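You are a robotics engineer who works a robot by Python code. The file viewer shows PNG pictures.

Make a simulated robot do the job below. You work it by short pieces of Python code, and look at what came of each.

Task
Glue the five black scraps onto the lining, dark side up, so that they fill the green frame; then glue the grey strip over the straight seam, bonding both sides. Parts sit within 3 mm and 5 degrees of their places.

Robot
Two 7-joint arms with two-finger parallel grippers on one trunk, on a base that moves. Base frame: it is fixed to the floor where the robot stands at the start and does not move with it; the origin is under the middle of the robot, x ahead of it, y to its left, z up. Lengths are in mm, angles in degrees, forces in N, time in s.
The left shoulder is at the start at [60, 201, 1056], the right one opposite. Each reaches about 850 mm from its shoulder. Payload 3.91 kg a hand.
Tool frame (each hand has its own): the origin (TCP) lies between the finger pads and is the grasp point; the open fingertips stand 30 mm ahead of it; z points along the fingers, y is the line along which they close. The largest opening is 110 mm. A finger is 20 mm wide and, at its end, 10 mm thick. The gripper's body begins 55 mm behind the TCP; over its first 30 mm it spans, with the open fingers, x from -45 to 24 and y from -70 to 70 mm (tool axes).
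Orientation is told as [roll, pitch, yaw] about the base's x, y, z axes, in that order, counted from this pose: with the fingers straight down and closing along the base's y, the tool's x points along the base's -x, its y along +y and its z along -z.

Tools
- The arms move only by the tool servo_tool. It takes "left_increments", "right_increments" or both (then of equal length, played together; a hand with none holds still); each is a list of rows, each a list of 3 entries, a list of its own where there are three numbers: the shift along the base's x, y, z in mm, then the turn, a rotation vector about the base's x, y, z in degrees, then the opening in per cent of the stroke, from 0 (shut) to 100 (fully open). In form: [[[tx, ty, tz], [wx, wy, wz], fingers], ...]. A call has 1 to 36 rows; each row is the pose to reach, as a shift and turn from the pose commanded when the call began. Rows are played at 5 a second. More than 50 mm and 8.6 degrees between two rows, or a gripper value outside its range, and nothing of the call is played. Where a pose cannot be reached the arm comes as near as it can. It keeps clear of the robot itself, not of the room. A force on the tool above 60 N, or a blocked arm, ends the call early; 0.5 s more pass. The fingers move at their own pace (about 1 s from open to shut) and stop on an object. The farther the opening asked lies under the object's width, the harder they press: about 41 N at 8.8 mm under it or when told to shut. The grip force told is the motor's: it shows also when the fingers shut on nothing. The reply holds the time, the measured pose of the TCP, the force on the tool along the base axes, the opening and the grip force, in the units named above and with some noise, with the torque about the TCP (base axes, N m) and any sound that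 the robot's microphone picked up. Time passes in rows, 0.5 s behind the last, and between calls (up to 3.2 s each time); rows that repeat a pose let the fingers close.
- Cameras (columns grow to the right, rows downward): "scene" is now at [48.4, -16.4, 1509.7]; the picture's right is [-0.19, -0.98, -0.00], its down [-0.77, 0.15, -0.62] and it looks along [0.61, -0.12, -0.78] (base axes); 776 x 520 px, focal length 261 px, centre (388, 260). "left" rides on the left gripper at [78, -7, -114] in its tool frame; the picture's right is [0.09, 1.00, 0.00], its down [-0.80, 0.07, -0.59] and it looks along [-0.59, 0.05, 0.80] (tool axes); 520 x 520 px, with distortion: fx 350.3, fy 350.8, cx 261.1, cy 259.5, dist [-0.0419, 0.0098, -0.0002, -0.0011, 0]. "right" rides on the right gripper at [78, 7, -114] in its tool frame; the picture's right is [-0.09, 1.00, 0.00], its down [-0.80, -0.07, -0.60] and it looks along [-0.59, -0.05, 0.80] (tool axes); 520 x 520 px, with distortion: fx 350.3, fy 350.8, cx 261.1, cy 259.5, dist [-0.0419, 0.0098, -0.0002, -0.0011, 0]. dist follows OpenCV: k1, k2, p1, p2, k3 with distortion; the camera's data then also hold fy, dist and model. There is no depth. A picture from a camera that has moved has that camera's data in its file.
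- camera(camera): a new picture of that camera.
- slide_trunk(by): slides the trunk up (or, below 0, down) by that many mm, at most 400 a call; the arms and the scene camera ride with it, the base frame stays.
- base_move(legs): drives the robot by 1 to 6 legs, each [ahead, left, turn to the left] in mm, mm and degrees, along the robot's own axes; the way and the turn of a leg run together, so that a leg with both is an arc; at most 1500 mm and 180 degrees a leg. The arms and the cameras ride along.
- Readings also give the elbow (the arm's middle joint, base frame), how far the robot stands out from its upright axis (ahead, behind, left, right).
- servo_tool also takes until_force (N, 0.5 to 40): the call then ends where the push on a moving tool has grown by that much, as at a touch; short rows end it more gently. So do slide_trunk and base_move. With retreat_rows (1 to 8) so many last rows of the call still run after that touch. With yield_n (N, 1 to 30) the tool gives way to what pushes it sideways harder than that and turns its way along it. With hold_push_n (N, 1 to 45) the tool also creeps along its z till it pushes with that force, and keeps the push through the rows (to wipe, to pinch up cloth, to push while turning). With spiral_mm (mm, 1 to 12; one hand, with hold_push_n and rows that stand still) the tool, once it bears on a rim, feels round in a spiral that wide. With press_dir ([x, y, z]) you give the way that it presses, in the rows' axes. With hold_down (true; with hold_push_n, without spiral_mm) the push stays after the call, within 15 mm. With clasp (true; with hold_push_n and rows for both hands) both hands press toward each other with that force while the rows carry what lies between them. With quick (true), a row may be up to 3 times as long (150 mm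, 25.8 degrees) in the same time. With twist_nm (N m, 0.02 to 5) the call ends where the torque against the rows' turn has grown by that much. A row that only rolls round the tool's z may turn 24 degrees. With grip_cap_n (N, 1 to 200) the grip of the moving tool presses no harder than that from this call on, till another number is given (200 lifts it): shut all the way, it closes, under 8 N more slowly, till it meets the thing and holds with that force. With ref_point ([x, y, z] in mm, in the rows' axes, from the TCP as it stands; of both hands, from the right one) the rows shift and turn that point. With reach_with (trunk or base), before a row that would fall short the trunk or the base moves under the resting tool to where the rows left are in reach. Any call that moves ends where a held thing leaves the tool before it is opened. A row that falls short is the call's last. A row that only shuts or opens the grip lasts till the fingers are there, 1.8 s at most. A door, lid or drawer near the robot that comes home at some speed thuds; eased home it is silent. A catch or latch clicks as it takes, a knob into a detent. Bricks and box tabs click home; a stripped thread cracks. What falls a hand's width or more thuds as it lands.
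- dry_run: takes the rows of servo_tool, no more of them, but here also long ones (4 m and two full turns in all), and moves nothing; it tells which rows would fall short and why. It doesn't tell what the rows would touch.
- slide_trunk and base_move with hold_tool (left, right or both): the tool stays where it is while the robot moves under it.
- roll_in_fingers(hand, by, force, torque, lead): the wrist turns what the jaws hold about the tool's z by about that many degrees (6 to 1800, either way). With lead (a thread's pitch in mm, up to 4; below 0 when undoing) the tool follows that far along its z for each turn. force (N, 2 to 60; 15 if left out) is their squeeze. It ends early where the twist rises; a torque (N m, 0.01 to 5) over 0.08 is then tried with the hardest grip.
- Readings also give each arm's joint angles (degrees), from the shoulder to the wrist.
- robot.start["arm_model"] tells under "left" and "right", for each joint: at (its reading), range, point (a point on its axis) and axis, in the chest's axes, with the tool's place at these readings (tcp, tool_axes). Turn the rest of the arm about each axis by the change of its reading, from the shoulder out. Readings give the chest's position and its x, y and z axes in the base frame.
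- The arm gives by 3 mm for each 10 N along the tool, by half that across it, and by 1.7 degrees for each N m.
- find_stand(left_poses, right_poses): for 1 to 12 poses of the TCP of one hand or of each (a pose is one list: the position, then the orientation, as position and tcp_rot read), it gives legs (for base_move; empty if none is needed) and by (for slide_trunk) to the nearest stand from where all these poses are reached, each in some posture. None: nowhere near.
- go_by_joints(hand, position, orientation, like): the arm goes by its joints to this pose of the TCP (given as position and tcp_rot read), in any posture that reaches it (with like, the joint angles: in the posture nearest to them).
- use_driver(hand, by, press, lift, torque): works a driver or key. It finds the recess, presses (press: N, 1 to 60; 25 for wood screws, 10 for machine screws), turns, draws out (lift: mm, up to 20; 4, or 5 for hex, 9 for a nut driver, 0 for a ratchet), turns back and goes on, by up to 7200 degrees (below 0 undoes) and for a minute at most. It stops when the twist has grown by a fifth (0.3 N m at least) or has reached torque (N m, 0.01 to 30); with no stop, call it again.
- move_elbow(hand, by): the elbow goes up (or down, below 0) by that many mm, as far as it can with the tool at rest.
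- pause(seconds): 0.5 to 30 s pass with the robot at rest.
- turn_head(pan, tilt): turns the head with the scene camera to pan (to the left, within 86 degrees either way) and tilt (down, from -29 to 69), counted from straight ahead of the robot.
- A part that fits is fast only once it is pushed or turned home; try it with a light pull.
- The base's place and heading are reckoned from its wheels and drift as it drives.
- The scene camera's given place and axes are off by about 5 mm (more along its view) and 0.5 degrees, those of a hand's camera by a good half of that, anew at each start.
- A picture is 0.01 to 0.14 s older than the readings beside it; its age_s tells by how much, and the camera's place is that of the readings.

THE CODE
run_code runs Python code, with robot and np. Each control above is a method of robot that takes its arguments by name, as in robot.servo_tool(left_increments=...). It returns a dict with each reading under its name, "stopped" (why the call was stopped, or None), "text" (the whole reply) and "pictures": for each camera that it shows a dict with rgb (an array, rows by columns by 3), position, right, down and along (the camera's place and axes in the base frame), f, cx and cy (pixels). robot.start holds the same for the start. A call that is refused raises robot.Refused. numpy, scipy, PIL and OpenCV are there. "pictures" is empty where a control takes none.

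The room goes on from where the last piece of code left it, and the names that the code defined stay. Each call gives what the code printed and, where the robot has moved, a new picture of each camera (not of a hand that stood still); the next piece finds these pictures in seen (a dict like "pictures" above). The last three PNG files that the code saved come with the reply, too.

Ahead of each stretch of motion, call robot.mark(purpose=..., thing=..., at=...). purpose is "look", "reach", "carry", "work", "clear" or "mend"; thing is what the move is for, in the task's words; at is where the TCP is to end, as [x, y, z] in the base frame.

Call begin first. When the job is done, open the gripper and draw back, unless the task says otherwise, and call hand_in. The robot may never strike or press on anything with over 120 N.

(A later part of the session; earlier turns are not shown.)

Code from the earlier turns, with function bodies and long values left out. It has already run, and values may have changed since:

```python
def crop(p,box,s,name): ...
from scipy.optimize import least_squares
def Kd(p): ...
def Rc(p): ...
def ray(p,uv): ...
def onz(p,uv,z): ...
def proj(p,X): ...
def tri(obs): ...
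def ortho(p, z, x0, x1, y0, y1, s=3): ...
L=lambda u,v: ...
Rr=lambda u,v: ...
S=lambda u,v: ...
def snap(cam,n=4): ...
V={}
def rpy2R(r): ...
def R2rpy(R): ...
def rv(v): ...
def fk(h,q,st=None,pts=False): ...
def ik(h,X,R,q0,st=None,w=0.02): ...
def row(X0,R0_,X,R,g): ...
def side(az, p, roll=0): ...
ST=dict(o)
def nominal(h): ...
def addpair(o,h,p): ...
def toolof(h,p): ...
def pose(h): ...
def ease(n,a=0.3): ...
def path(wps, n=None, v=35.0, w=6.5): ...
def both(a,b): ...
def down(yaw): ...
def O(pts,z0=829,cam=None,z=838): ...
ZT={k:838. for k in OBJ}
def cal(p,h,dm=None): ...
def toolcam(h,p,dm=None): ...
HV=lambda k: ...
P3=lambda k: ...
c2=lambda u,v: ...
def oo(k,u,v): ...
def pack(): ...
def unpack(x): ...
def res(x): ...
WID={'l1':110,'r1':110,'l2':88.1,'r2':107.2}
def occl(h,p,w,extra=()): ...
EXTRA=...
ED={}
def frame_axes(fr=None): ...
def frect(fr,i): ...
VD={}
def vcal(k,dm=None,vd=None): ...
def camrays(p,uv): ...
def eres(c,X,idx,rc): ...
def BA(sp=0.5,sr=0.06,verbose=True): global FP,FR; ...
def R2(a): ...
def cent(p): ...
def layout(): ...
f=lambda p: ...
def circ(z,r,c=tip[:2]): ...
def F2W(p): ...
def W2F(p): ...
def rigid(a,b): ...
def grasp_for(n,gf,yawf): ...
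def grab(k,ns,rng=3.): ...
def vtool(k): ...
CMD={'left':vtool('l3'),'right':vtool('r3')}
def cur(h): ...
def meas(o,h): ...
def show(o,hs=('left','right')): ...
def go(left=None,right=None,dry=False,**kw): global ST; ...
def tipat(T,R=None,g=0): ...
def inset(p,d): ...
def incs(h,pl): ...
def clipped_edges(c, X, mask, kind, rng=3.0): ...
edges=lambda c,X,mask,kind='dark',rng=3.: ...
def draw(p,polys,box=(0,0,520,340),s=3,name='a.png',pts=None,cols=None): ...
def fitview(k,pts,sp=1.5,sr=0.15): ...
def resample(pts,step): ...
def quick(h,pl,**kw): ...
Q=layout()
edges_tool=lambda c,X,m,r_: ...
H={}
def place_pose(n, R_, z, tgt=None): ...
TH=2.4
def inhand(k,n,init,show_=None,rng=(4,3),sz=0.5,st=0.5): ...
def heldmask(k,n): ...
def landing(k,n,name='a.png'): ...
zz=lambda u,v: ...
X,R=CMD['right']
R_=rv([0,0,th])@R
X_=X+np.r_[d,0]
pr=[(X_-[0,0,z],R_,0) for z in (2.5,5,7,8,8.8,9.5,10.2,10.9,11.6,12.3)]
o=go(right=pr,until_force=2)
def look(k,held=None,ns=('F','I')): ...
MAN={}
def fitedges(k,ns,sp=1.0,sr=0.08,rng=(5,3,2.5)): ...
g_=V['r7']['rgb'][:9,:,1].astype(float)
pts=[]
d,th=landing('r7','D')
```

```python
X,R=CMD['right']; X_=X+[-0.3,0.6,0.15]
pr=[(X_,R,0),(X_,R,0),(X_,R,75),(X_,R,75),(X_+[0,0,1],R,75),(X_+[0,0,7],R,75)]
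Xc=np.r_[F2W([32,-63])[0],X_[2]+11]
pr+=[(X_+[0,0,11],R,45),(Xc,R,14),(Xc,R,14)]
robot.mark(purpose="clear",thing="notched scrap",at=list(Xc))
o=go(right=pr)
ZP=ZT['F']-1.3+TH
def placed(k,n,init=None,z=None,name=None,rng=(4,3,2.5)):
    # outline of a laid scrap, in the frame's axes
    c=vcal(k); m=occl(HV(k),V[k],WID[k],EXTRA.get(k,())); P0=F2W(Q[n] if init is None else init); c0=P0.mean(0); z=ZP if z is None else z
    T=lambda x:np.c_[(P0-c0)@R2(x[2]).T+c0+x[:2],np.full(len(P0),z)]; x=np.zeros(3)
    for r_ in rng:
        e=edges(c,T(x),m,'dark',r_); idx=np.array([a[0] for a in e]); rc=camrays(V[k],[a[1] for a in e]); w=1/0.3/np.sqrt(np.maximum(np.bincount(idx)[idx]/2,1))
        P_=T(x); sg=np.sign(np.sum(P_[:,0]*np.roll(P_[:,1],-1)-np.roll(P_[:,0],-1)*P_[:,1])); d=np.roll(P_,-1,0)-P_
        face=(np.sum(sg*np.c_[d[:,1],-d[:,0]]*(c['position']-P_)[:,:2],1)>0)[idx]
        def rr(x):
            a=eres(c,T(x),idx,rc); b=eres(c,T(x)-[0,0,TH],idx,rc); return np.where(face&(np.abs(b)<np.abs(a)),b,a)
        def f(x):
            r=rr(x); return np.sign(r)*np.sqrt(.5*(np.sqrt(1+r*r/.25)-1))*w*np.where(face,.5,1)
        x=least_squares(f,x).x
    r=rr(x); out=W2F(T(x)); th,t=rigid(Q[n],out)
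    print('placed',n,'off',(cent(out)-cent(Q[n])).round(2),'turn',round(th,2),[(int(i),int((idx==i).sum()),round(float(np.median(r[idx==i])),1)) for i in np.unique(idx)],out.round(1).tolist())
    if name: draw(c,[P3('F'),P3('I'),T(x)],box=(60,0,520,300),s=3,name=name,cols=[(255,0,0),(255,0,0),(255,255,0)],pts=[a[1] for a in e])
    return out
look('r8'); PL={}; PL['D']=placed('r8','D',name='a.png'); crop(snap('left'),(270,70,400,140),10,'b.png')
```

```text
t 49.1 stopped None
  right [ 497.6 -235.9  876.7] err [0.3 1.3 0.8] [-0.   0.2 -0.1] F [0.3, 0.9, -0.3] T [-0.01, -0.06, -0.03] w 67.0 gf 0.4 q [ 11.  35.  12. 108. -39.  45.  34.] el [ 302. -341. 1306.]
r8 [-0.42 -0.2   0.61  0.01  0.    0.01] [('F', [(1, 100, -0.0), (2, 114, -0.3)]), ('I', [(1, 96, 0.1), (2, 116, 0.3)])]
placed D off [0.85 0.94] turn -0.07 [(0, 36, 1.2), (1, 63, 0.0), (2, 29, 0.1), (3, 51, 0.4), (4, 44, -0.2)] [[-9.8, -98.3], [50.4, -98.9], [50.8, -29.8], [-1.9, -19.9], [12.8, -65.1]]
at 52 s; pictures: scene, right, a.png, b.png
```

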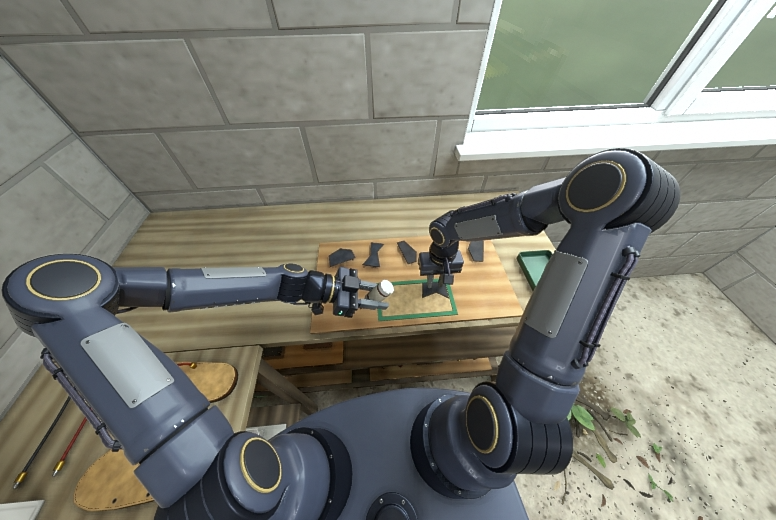

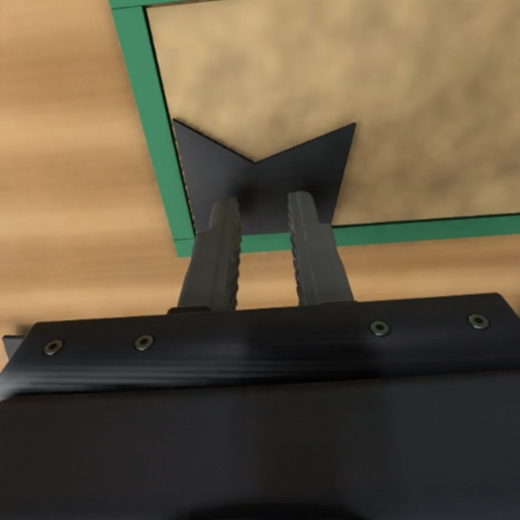

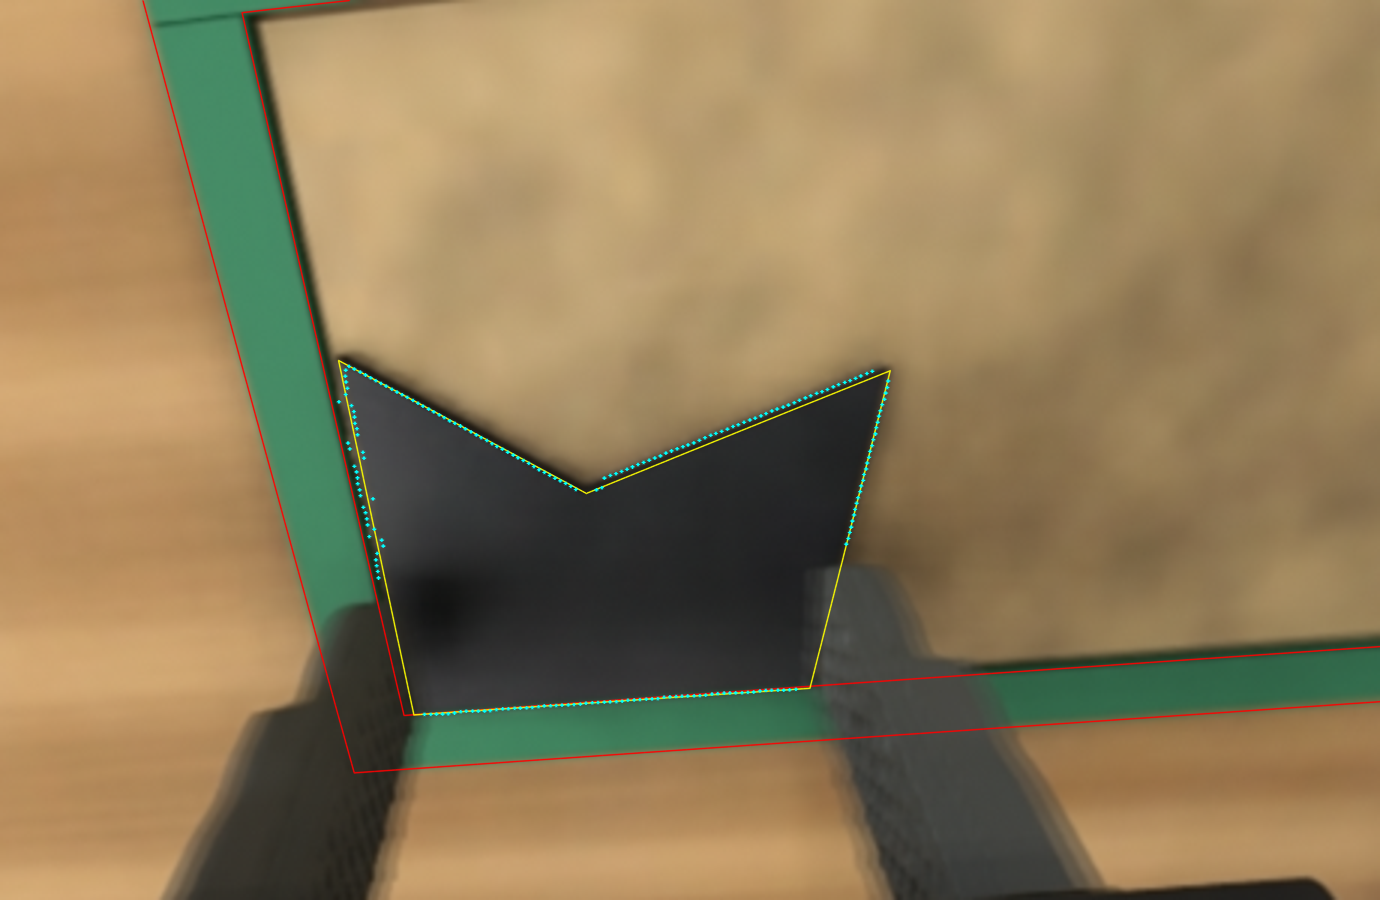

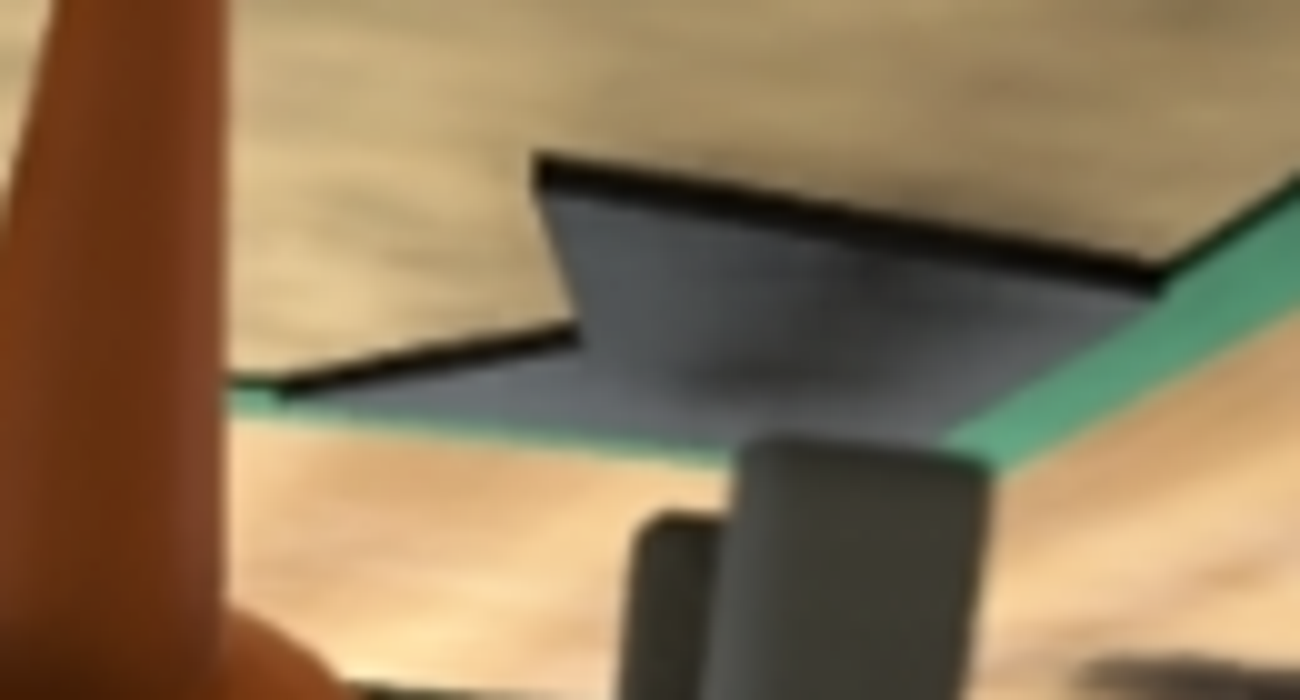

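```python
X,R=CMD['right']; print(X)
robot.mark(purpose="work",thing="notched scrap, ease into place",at=[X[0],X[1]-1,866])
pr=[(np.r_[X[:2],z],R,14) for z in (872,869,867.6,866.8,866,865.3,864.6,863.9,863.2)]
o=go(right=pr,until_force=2.5,grip_cap_n=200)
X,R=CMD['right']; X_=X+[0,0,-0.8]
o=go(right=[(X_,R,14),(X_+[-0.2,-0.7,0],R,14),(X_+[-0.4,-1.4,0],R,14),(X_+[-0.4,-1.4,0],R,14)])
look('r9'); PL['D']=placed('r9','D',name='a.png')
```

```text
[ 497.32 -237.19  875.95]
t 54.5 stopped stopped in row 9 (right hand): the force on the tool changed by as much as was asked; the commanded pose now lies on the row's line, as far along as the tool got
  right [ 497.5 -235.7  866.9] err [0. 0. 0.] [0. 0. 0.] F [-0.2, -0.4, -0.6] T [0.02, -0.01, -0.01] w 15.1 gf 0.0 q [ 11.  36.  11. 108. -40.  43.  35.] el [ 308. -340. 1298.]
  * stopped in row 9 (right hand) the force on the tool changed by as much as was asked; the commanded pose now lies on the row's line, as far along as the tool got
t 55.6 stopped None
  right [ 497.3 -237.4  866.2] err [ 0.1 -0.3  0.1] [ 0. -0.  0.] F [-1.6, 1.4, 2.3] T [0.02, 0.0, -0.03] w 15.0 gf 0.0 q [ 12.  36.  11. 108. -40.  43.  34.] el [ 307. -343. 1301.]
r9 [ 0.57 -0.5   0.99  0.01 -0.01 -0.02] [('F', [(1, 132, -0.1), (2, 95, 0.1)]), ('I', [(1, 114, 0.2), (2, 97, -0.1)])]
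placed D off [ 1.08 -0.07] turn 0.13 [(0, 51, 0.3), (1, 13, 0.2), (2, 45, 0.2), (3, 53, 0.3), (4, 46, 0.3)] [[-9.5, -99.4], [50.7, -99.9], [50.9, -30.8], [-1.8, -21.1], [13.0, -66.1]]
at 56 s; pictures: scene, right, a.png
```

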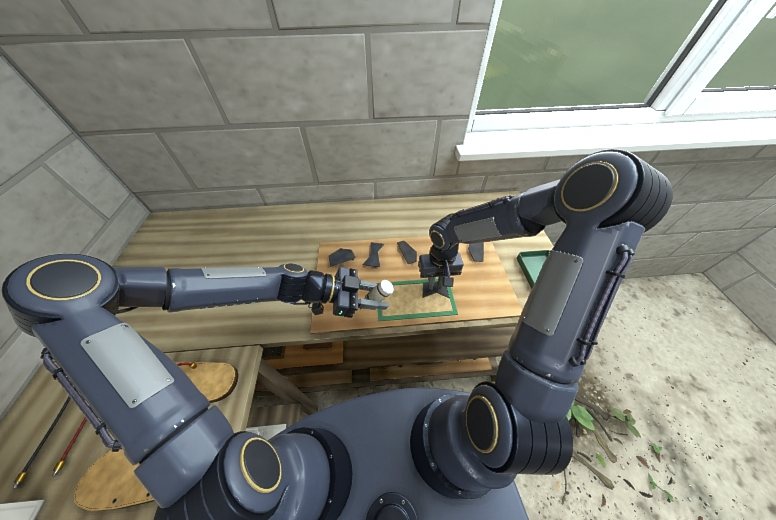

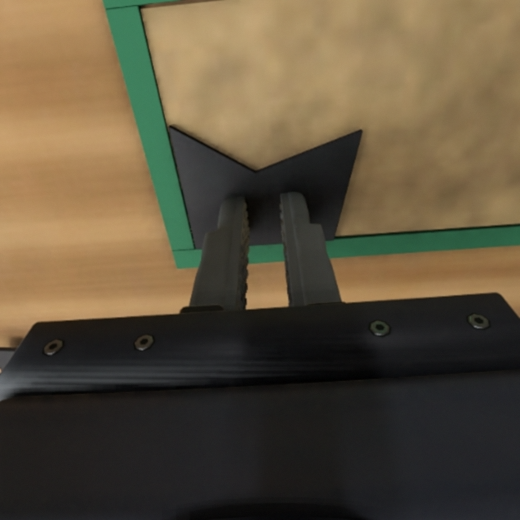

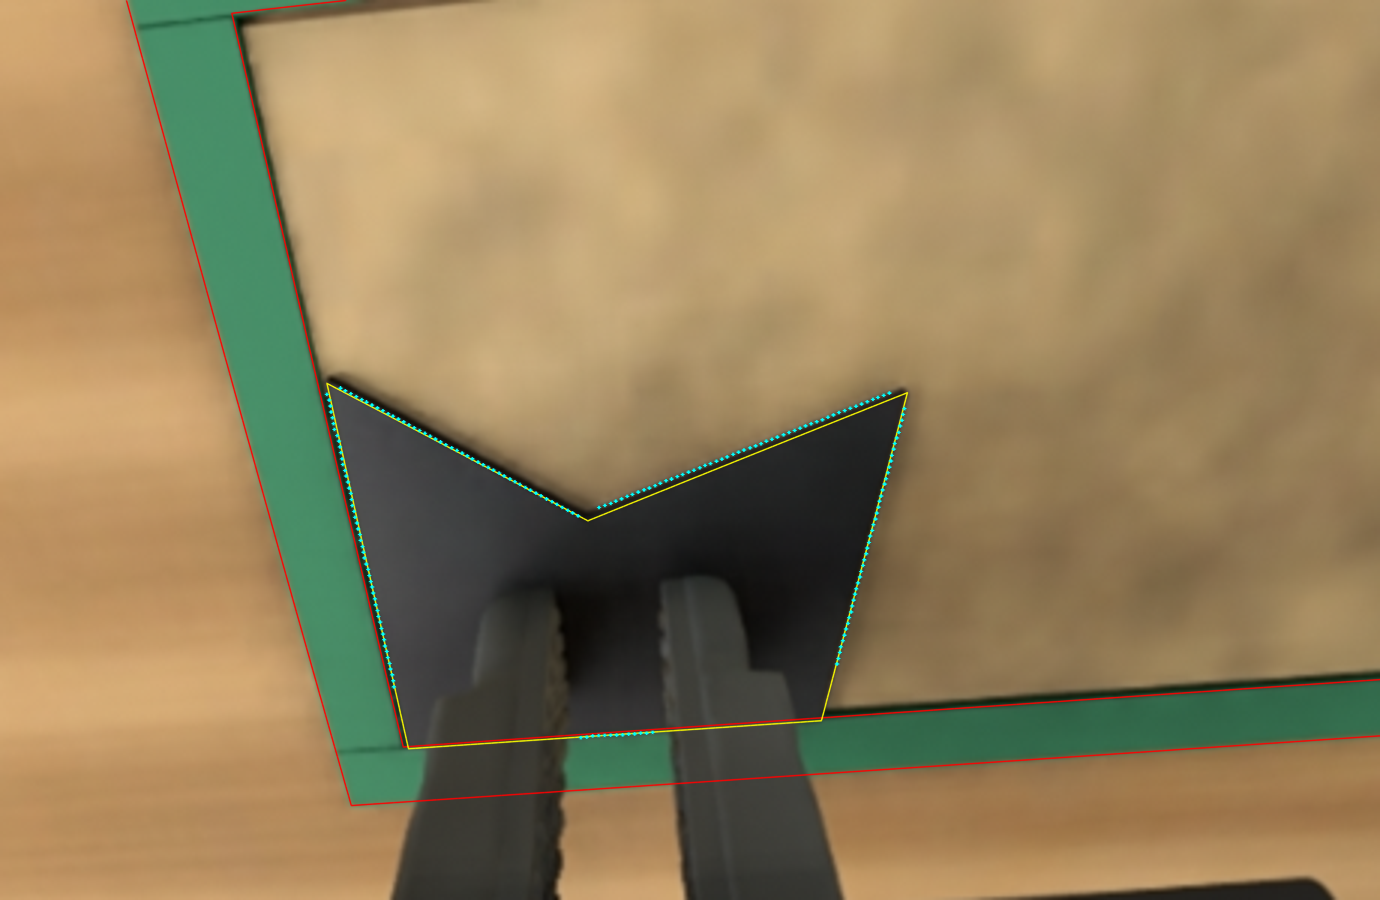

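```python
EXTRA['l9']=EXTRA['l5']+[[(325,95),(375,95),(375,260),(315,260)],[(295,80),(385,85),(385,118),(295,115)]]
V['l9']=snap('left',6); WID['l9']=37; VD['l9']=np.array([1,0.5,-1.2,0,0,0]); fitedges('l9',['F','I'])
c=vcal('l9'); W=F2W(PL['D'])
draw(c,[P3('I'),np.c_[W,[ZP]*5],np.c_[W,[ZP-TH]*5]],box=(285,75,405,125),s=12,name='a.png',cols=[(255,0,0),(255,255,0),(0,255,255)])
crop(V['l9'],(285,75,405,125),12,'b.png')
for z in (0,0.5,1.0): placed('r9','D',z=ZP+z)
```

```text
l9 [-0.39  0.96 -0.73 -0.    0.    0.05] [('F', [(0, 50, 0.2), (2, 71, 0.0)]), ('I', [(0, 30, -0.3), (2, 67, -0.1), (3, 48, -0.0)])]
placed D off [ 1.08 -0.07] turn 0.13 [(0, 51, 0.3), (1, 13, 0.2), (2, 45, 0.2), (3, 53, 0.3), (4, 46, 0.3)] [[-9.5, -99.4], [50.7, -99.9], [50.9, -30.8], [-1.8, -21.1], [13.0, -66.1]]
placed D off [ 0.77 -0.06] turn 0.13 [(0, 51, -0.0), (1, 13, 0.1), (2, 46, -0.0), (3, 54, 0.1), (4, 46, 0.2)] [[-9.8, -99.4], [50.4, -99.8], [50.6, -30.8], [-2.2, -21.0], [12.7, -66.1]]
placed D off [ 0.46 -0.05] turn 0.12 [(0, 51, -0.3), (1, 12, 0.0), (2, 46, -0.3), (3, 54, -0.1), (4, 47, -0.0)] [[-10.1, -99.4], [50.1, -99.8], [50.3, -30.8], [-2.5, -21.0], [12.4, -66.1]]
at 56 s; pictures: a.png, b.png
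```

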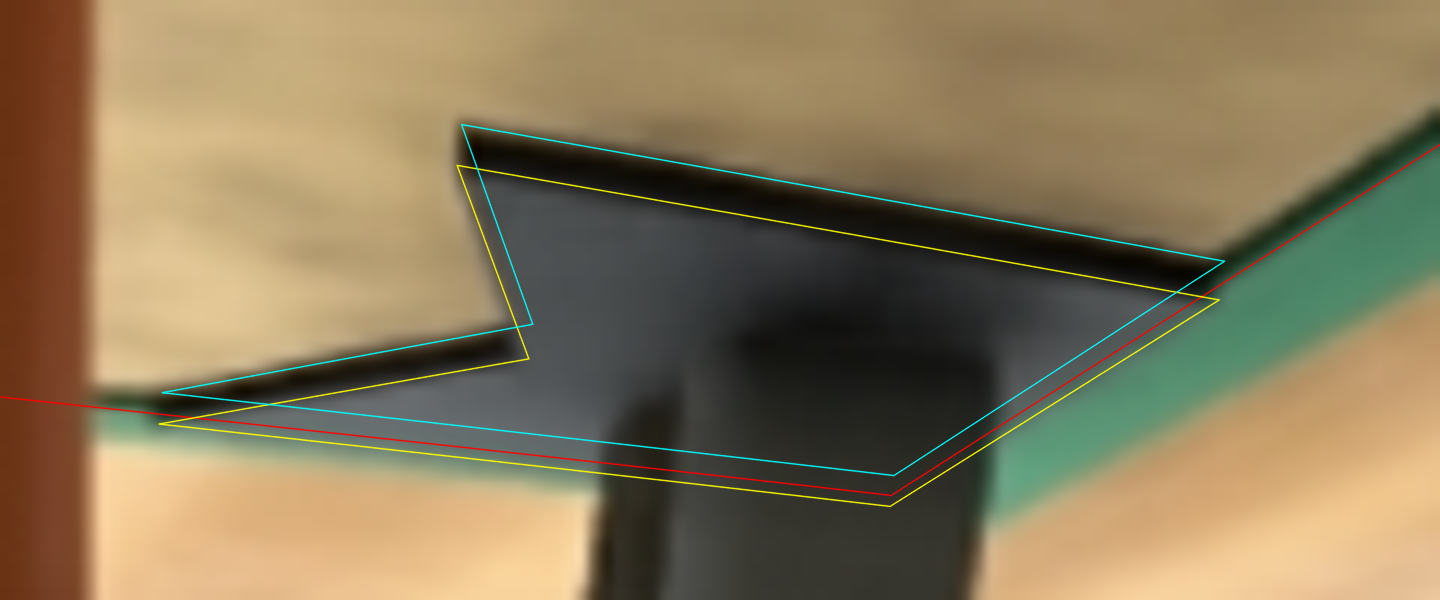

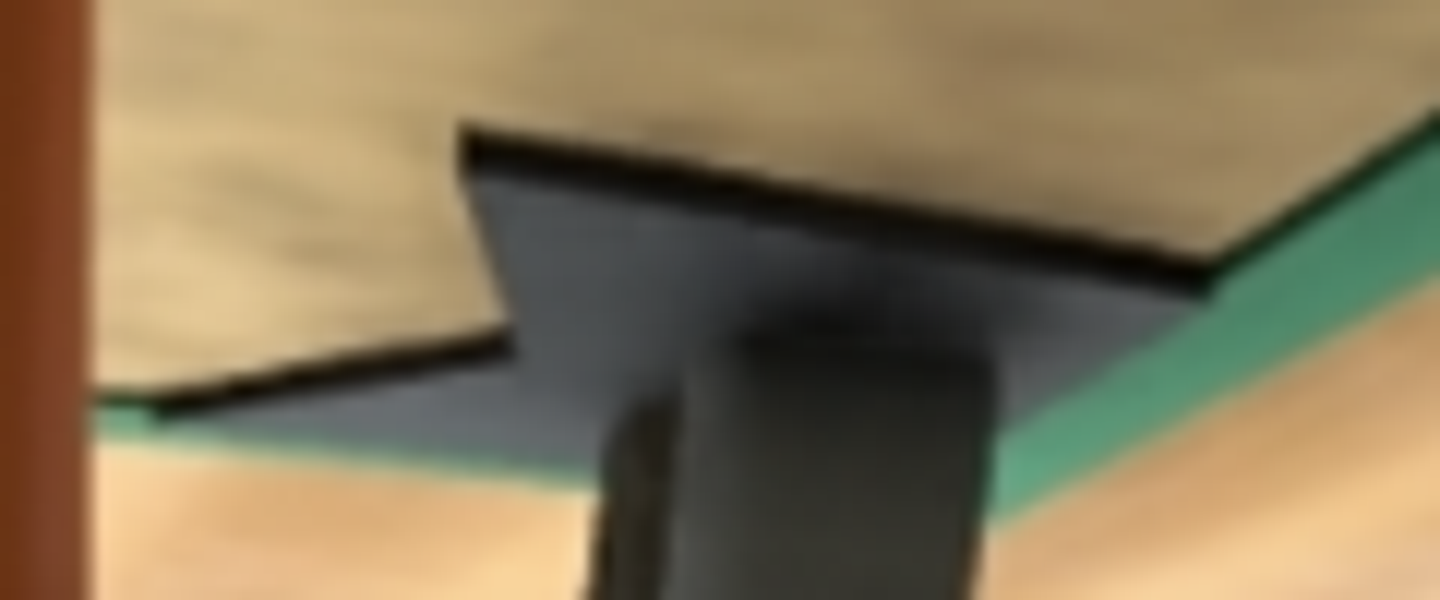

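```python
ZP+=0.5; TH=2.6; ZC=866.7
X,R=CMD['right']
robot.mark(purpose="work",thing="notched scrap, press onto the glue",at=[X[0],X[1],866])
o=go(right=[(X,R,14)]*16,hold_push_n=20); print(o['text'][-420:])
look('r10'); PL['D']=placed('r10','D',name='a.png')
```

```text
t 59.0 stopped None
  right [ 497.3 -237.4  865.9] err [0. 0. 0.] [0. 0. 0.] F [-3.6, 1.0, 20.6] T [0.03, 0.08, 0.05] w 15.1 gf 0.1 q [ 12.  36.  11. 107. -40.  43.  34.] el [ 310. -335. 1302.]
  * left_mean force [-0.02, 0.12, -1.02]
  * right_mean force [-3.01, 0.7, 19.28]
.5, 36.2, 10.6, 107.4, -40.0, 43.3, 34.2]
right_elbow: [309.6, -335.4, 1302.0]
right joints allow a turn about the tool's z of: [220.0, -230.0]
trunk travel left (down, up): [-501.0, 89.0]
robot x, y, heading: [52.8, -8.1, 0.3]
stands out: [501.0, 287.0, 455.0, 403.0]
chest position: [54.3, -7.9, 1056.2]
chest axes: [[1.0, 0.0001, -0.0009], [-0.0001, 1.0, -0.0004], [0.0009, 0.0004, 1.0]]
head pan, tilt: [-11.0, 51.4]
r10 [ 0.64 -0.67  1.02  0.01 -0.01 -0.03] [('F', [(1, 131, -0.1), (2, 95, 0.1)]), ('I', [(1, 115, 0.1), (2, 97, -0.1)])]
placed D off [ 0.78 -0.08] turn 0.05 [(0, 51, -0.1), (1, 13, 0.1), (2, 46, -0.1), (3, 54, -0.1), (4, 46, 0.1)] [[-9.8, -99.4], [50.4, -99.9], [50.6, -30.8], [-2.1, -21.0], [12.7, -66.1]]
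at 59 s; pictures: scene, a.png
```

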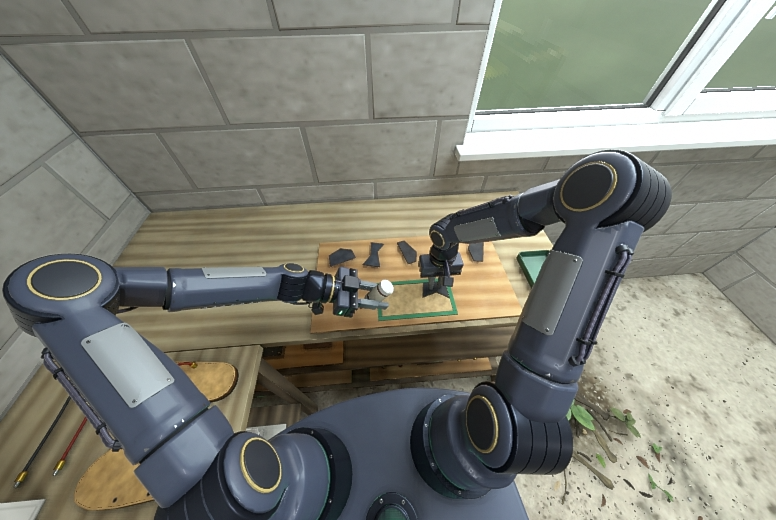

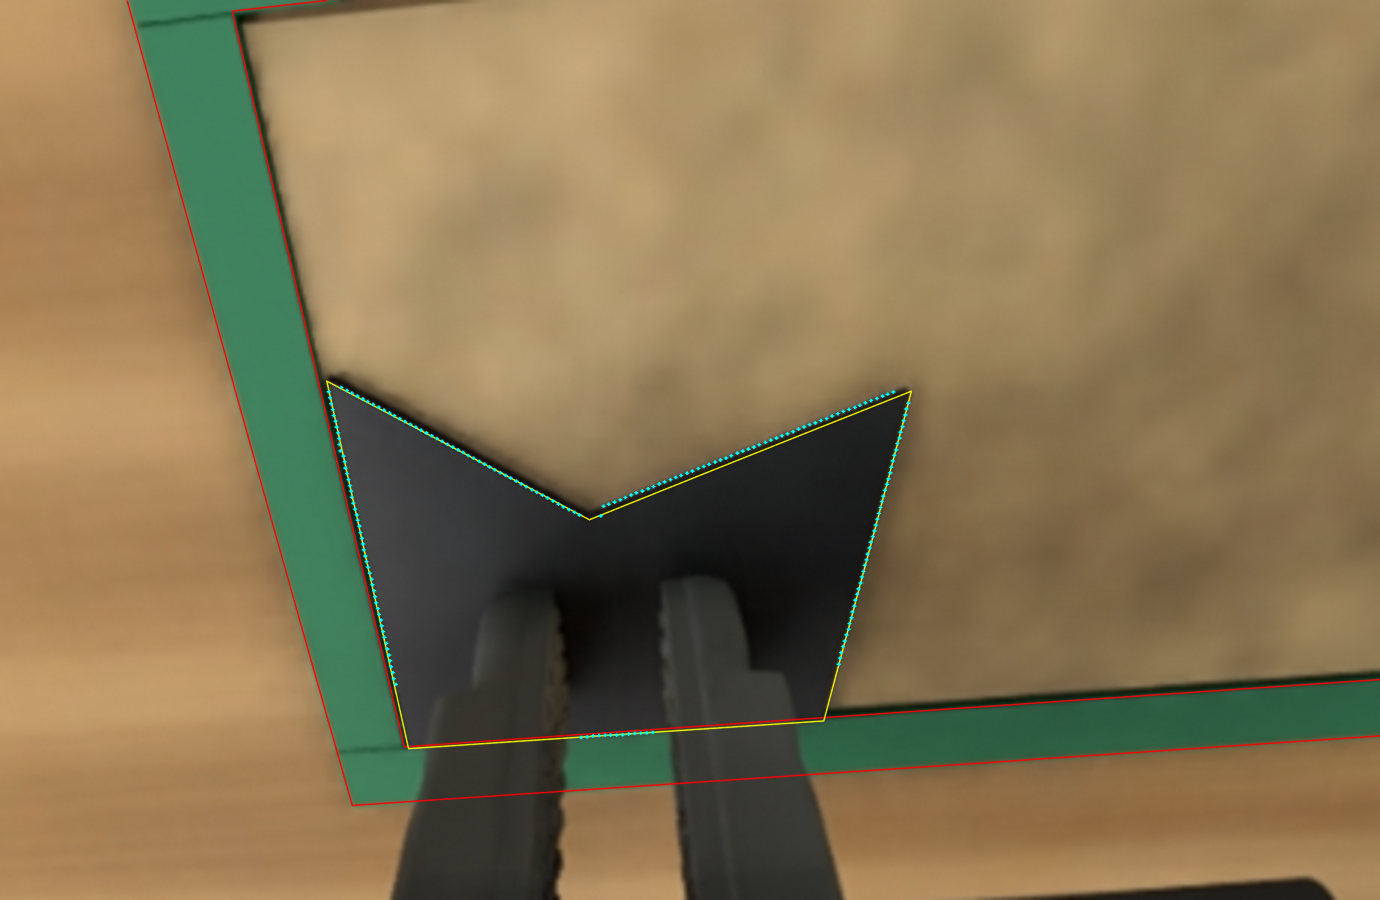

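```python
X,R=CMD['right']; X_=X+[0,0,4.2]
robot.mark(purpose="work",thing="notched scrap, try the bond",at=[X[0]-2,X[1],866])
o=go(right=[(X_,R,14),(X_+[-0.8,0,0],R,14),(X_+[-1.6,0,0],R,14),(X_+[-2.4,0,0],R,14),(X_+[-2.4,0,0],R,14)])
look('r11'); PL['D']=placed('r11','D',name='a.png')
```

```text
t 60.1 stopped None
  right [ 497.8 -237.8  866.4] err [ 2.9 -0.4 -3.7] [ 0.  -0.2  0. ] F [2.7, 1.0, 7.7] T [-0.01, -0.01, 0.0] w 15.1 gf 0.1 q [ 11.  36.  10. 108. -40.  43.  34.] el [ 308. -340. 1302.]
r11 [-0.44 -0.07  0.13  0.01  0.02  0.01] [('F', [(1, 131, -0.1), (2, 95, 0.1)]), ('I', [(1, 115, 0.2), (2, 97, -0.1)])]
placed D off [ 0.76 -0.16] turn 0.01 [(0, 51, -0.1), (1, 13, 0.0), (2, 46, -0.1), (3, 54, -0.1), (4, 47, -0.0)] [[-9.9, -99.4], [50.3, -100.0], [50.6, -30.9], [-2.1, -21.1], [12.7, -66.2]]
at 60 s; pictures: scene, a.png
```

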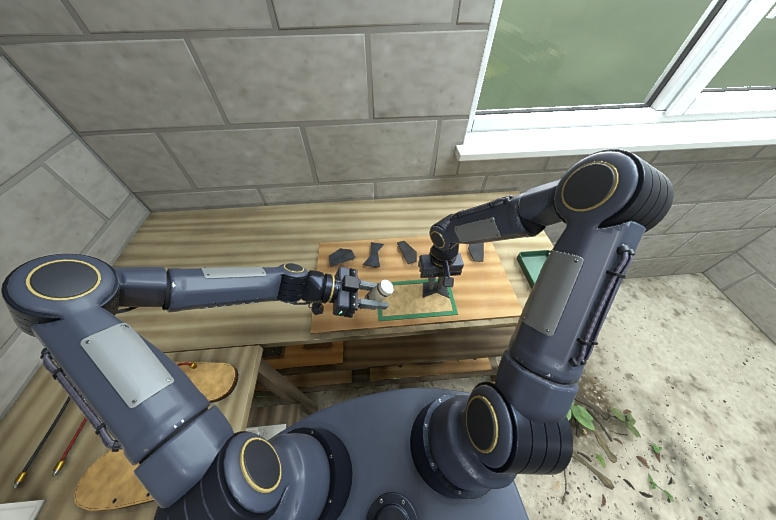

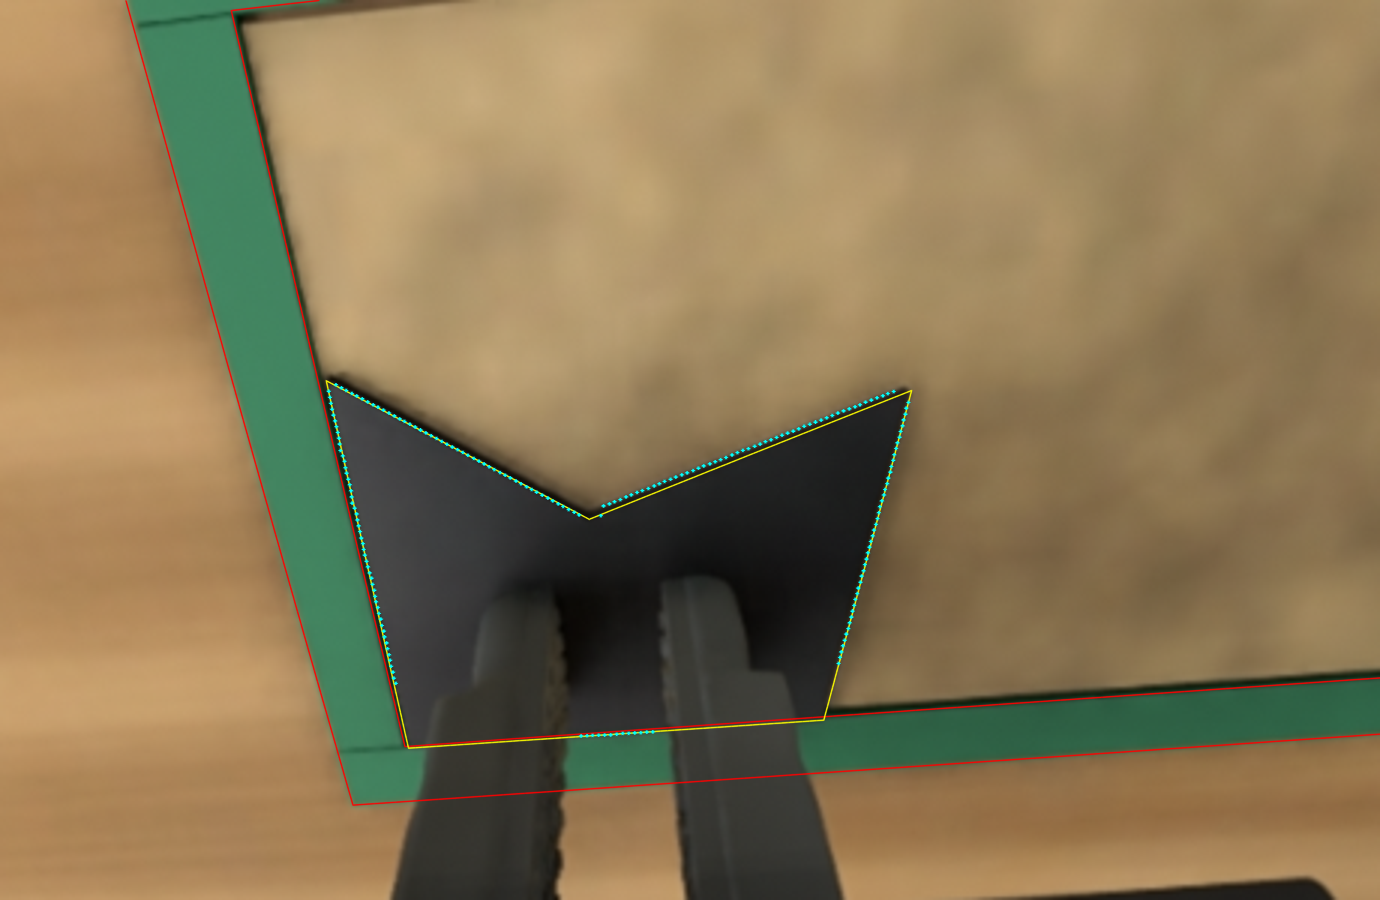

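```python
X,R=CMD['right']; X_=X+[0,0,1.1]
o=go(right=[(X_+[-0.6,0,0],R,14),(X_+[-1.3,0,0],R,14),(X_+[-2,0,0],R,14),(X_+[-2.4,0,0],R,14),(X_+[-2.4,0,0],R,14)])
look('r12'); PL['D']=placed('r12','D',name='a.png'); print(vtool('r11')[0],vtool('r12')[0])
```

```text
t 61.2 stopped None
  right [ 493.7 -238.4  866.1] err [ 1.2 -0.9 -5.1] [ 0.  -0.2 -0.1] F [3.1, 0.0, 6.3] T [-0.03, -0.09, 0.02] w 15.1 gf 0.1 q [ 11.  36.  10. 109. -40.  43.  35.] el [ 307. -342. 1303.]
r12 [ 0.88 -1.04  0.79 -0.01 -0.    0.01] [('F', [(1, 130, -0.1), (2, 92, 0.1)]), ('I', [(0, 38, -0.0), (1, 109, 0.1), (2, 97, -0.2)])]
placed D off [-0.69 -0.02] turn 0.02 [(0, 49, 0.2), (1, 12, -0.2), (2, 45, 0.1), (3, 53, -0.2), (4, 46, -0.2)] [[-11.3, -99.3], [48.9, -99.9], [49.2, -30.8], [-3.5, -20.9], [11.3, -66.0]]
[ 496.96 -238.63  866.02] [ 493.35 -238.84  866.59]
at 61 s; pictures: scene, right, a.png
```

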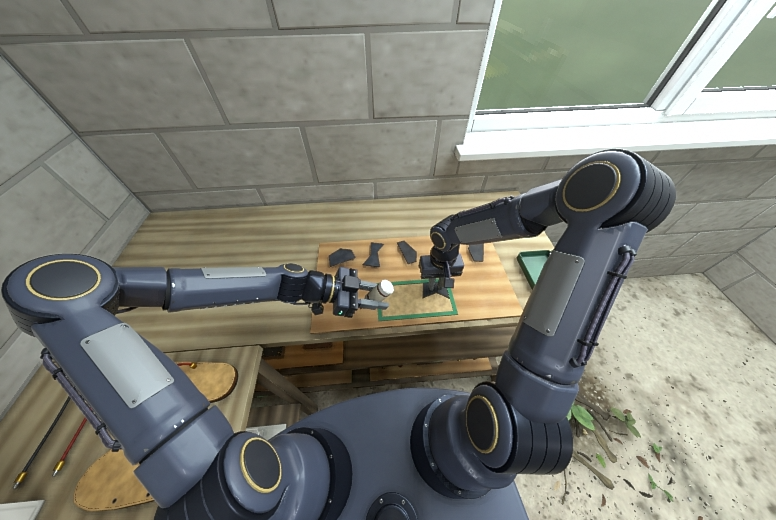

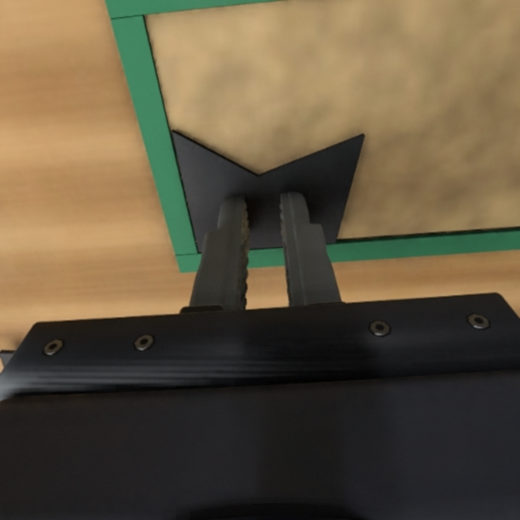

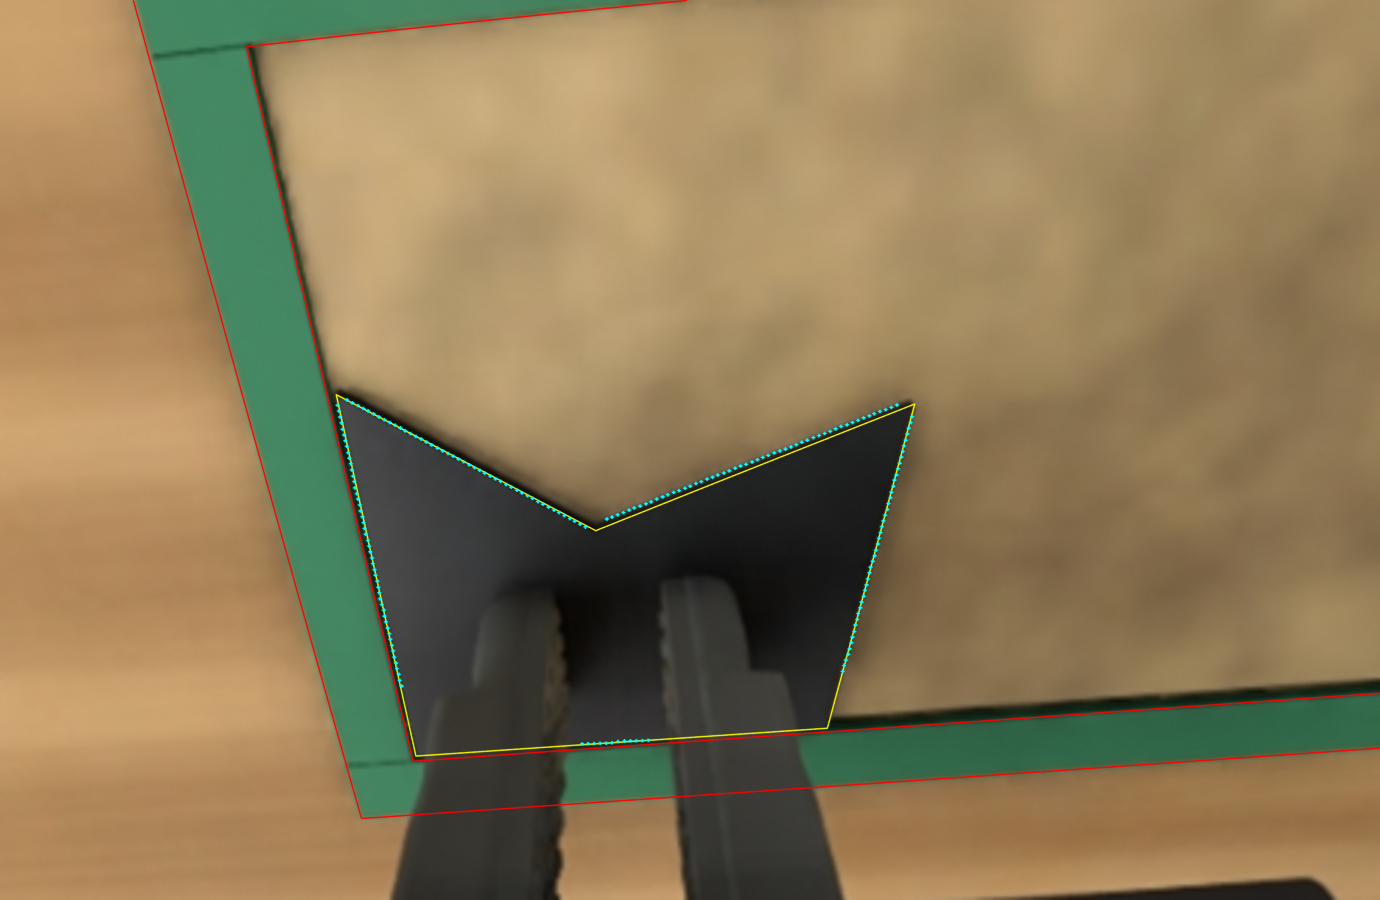

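```python
X,R=CMD['right']; X=X-[0,0,6.4]; CMD['right']=(X,R)
Xw=F2W([23,-62.5])[0]
robot.mark(purpose="work",thing="notched scrap, press onto the glue",at=[Xw[0],Xw[1],866])
pr=[(np.r_[X[0]+1.2,X[1],867],R,14),(np.r_[X[0]+1,X[1],871],R,14),(np.r_[Xw,872],R,40),(np.r_[Xw,872],R,40),(np.r_[Xw,870],R,40),(np.r_[Xw,867.5],R,40),(np.r_[Xw,865],R,40),(np.r_[Xw,862],R,40)]+[(np.r_[Xw,859.2],R,40)]*20
o=go(right=pr)
o=robot.pause(seconds=4); print(o['clock'],o['right_contact_force'])
look('r13'); PL['D']=placed('r13','D')
X,R=CMD['right']; X_=np.r_[X[:2],865.2]
o=go(right=[(X_,R,40),(X_+[1,-.1,0],R,40),(X_+[2,-.2,0],R,40),(X_+[3,-.3,0],R,40),(X_+[3,-.3,0],R,40)])
look('r14'); PL['D']=placed('r14','D',name='a.png'); print(vtool('r13')[0],vtool('r14')[0])
```

```text
t 66.9 stopped None
  right [ 488.7 -236.9  865.6] err [ 0.2 -1.2  6.4] [-0.1 -0.  -0.1] F [-2.1, -2.0, 17.2] T [-0.02, 0.03, 0.01] w 44.2 gf 0.0 q [ 11.  35.  10. 110. -40.  42.  35.] el [ 306. -340. 1302.]
  * left_mean force [-0.06, -0.08, -0.97]
  * right_mean force [-2.47, -1.51, 17.59]
70.9 [-2.3, -1.8, 18.4]
r13 [-1.03 -0.01  2.03  0.04 -0.   -0.03] [('F', [(1, 117, -0.2), (2, 102, -0.0)]), ('I', [(0, 152, -0.0), (1, 81, 0.2), (2, 105, -0.1)])]
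placed D off [-0.74 -0.09] turn -0.07 [(0, 24, 0.2), (1, 46, -0.3), (2, 22, 0.2), (3, 53, -0.3), (4, 45, -0.3)] [[-11.4, -99.3], [48.8, -100.0], [49.2, -30.9], [-3.5, -21.0], [11.2, -66.1]]
t 72.0 stopped None
  right [ 490.3 -236.7  866.2] err [-1.2 -0.6  1. ] [-0.   0.2 -0.1] F [-2.9, -0.1, 5.4] T [0.0, 0.01, 0.02] w 44.2 gf 0.0 q [ 11.  35.  10. 109. -40.  43.  35.] el [ 306. -340. 1305.]
r14 [-0.32 -0.31  0.9   0.03 -0.   -0.05] [('F', [(1, 118, -0.2), (2, 104, -0.0)]), ('I', [(0, 113, -0.0), (1, 84, 0.2), (2, 105, -0.2)])]
placed D off [ 0.44 -0.08] turn 0.07 [(0, 25, -0.0), (1, 46, 0.1), (2, 22, 0.1), (3, 52, 0.2), (4, 45, 0.2)] [[-10.2, -99.4], [50.1, -99.9], [50.3, -30.8], [-2.4, -21.0], [12.4, -66.1]]
[ 487.73 -237.04  866.31] [ 489.73 -237.26  866.32]
at 72 s; pictures: scene, right, a.png
```

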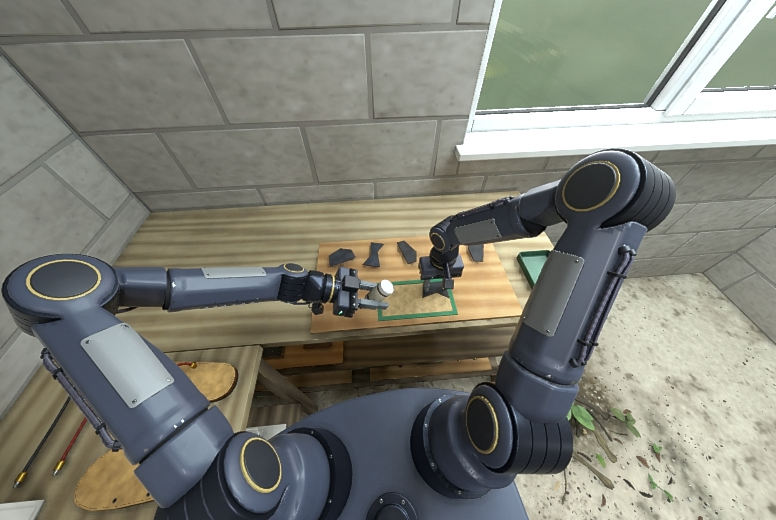

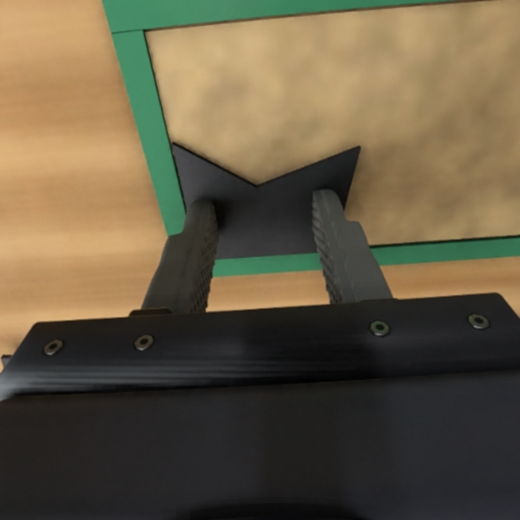

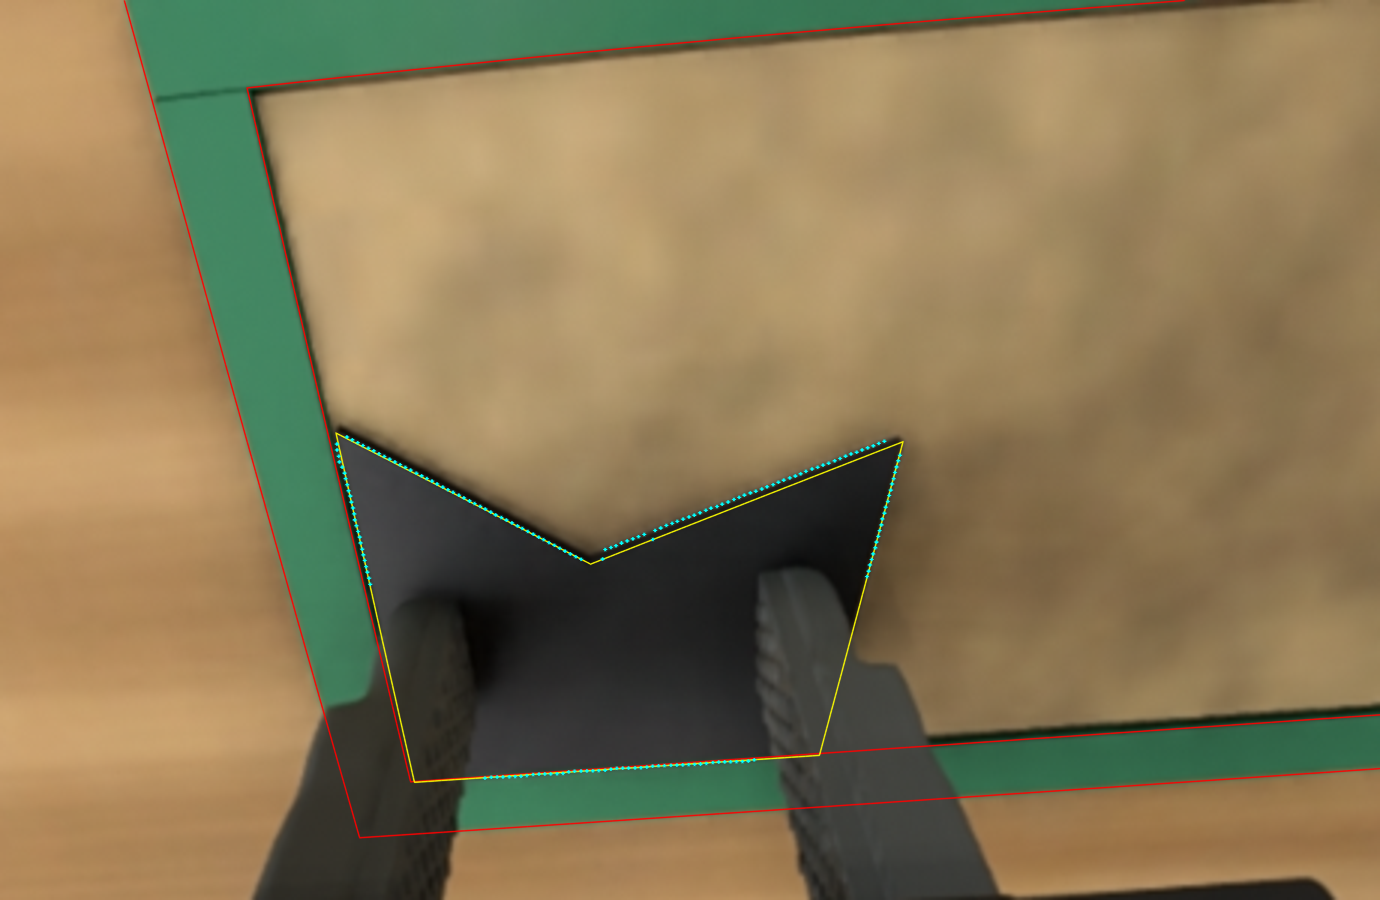

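```python
X,R=CMD['right']; X=X-[1.5,0,0]
robot.mark(purpose="work",thing="notched scrap, press onto the glue",at=[X[0],X[1],866])
o=go(right=[(np.r_[X[:2],z],R,40) for z in [861]+[857]*12])
def seam_v(u,n='A',i=4): a,b=Q[n][i],Q[n][(i+1)%len(Q[n])]; return a[1]+(u-a[0])*(b[1]-a[1])/(b[0]-a[0])
gA=[-24.5,(seam_v(-34)+seam_v(-24.5,'A',1))/2]; g,yaw=grasp_for('A',gA,-0.5); print(gA,g,yaw)
ZGR=869.8
X,R=CMD['right']
pr=[(np.r_[X[:2],865],R,40)]+path([(np.r_[X[:2],866],R,40),(np.r_[X[:2]+[8,2],895],R,45),([615,-140,915],down(3),90),(np.r_[g+[-3,-12],903],down(yaw),90),(np.r_[g,886],down(yaw),90),(np.r_[g,ZGR],down(yaw),90)],n=19)
pr=[(a,b,40 if i<3 else 90) for i,(a,b,c_) in enumerate(pr)]
go(right=pr,dry=True)
robot.mark(purpose="reach",thing="pentagon scrap",at=[g[0],g[1],ZGR])
o=go(right=pr)
def lookpick(k,n,name='a.png',others=()):
    V[k]=snap('right'); WID[k]=ST['right_grip_width']; fitedges(k,[n,*others],rng=(6,3,2.5))
    draw(vcal(k),[P3(n)],box=(90,40,430,320),s=4,name=name,pts=[e[1] for e in ED[k,n]])
    X,R=vtool(k); print('in tool',((P3(n)-X)@R).round(1).tolist())
lookpick('r15','A')
```

```text
t 74.7 stopped None
  right [ 490.3 -235.8  866. ] err [0.4 0.2 9. ] [-0.2  0.  -0.1] F [-4.3, -3.4, 25.5] T [0.0, 0.15, 0.04] w 44.2 gf 0.1 q [ 11.  36.  10. 109. -40.  42.  35.] el [ 310. -335. 1303.]
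  * left_mean force [0.01, 0.03, -1.11]
  * right_mean force [-4.32, -2.46, 26.06]
[-24.5, np.float64(-57.33432747616194)] [666.3   29.39] 14.371238787345504
dry: every row is in reach
t 79.1 stopped None
  right [666.5  28.5 868.2] err [ 0.2 -0.8 -1.6] [ 0.  -0.2 -0.3] F [0.3, -0.1, -0.5] T [-0.03, -0.01, 0.0] w 99.2 gf 0.2 q [-16.  75.  17.  46. -37.  72.  23.] el [ 428. -153. 1171.]
r15 [-2.3  -1.34  0.23 -0.04  0.01  0.04] [('A', [(0, 101, -0.4), (1, 29, 0.0), (2, 36, -0.1), (3, 44, 0.0), (4, 42, -0.0)])]
in tool [[23.8, 46.9, 26.6], [21.4, -40.3, 26.7], [-15.2, -40.2, 26.8], [-37.8, -6.9, 26.9], [-23.0, 38.7, 26.8]]
at 79 s; pictures: scene, right, a.png
```

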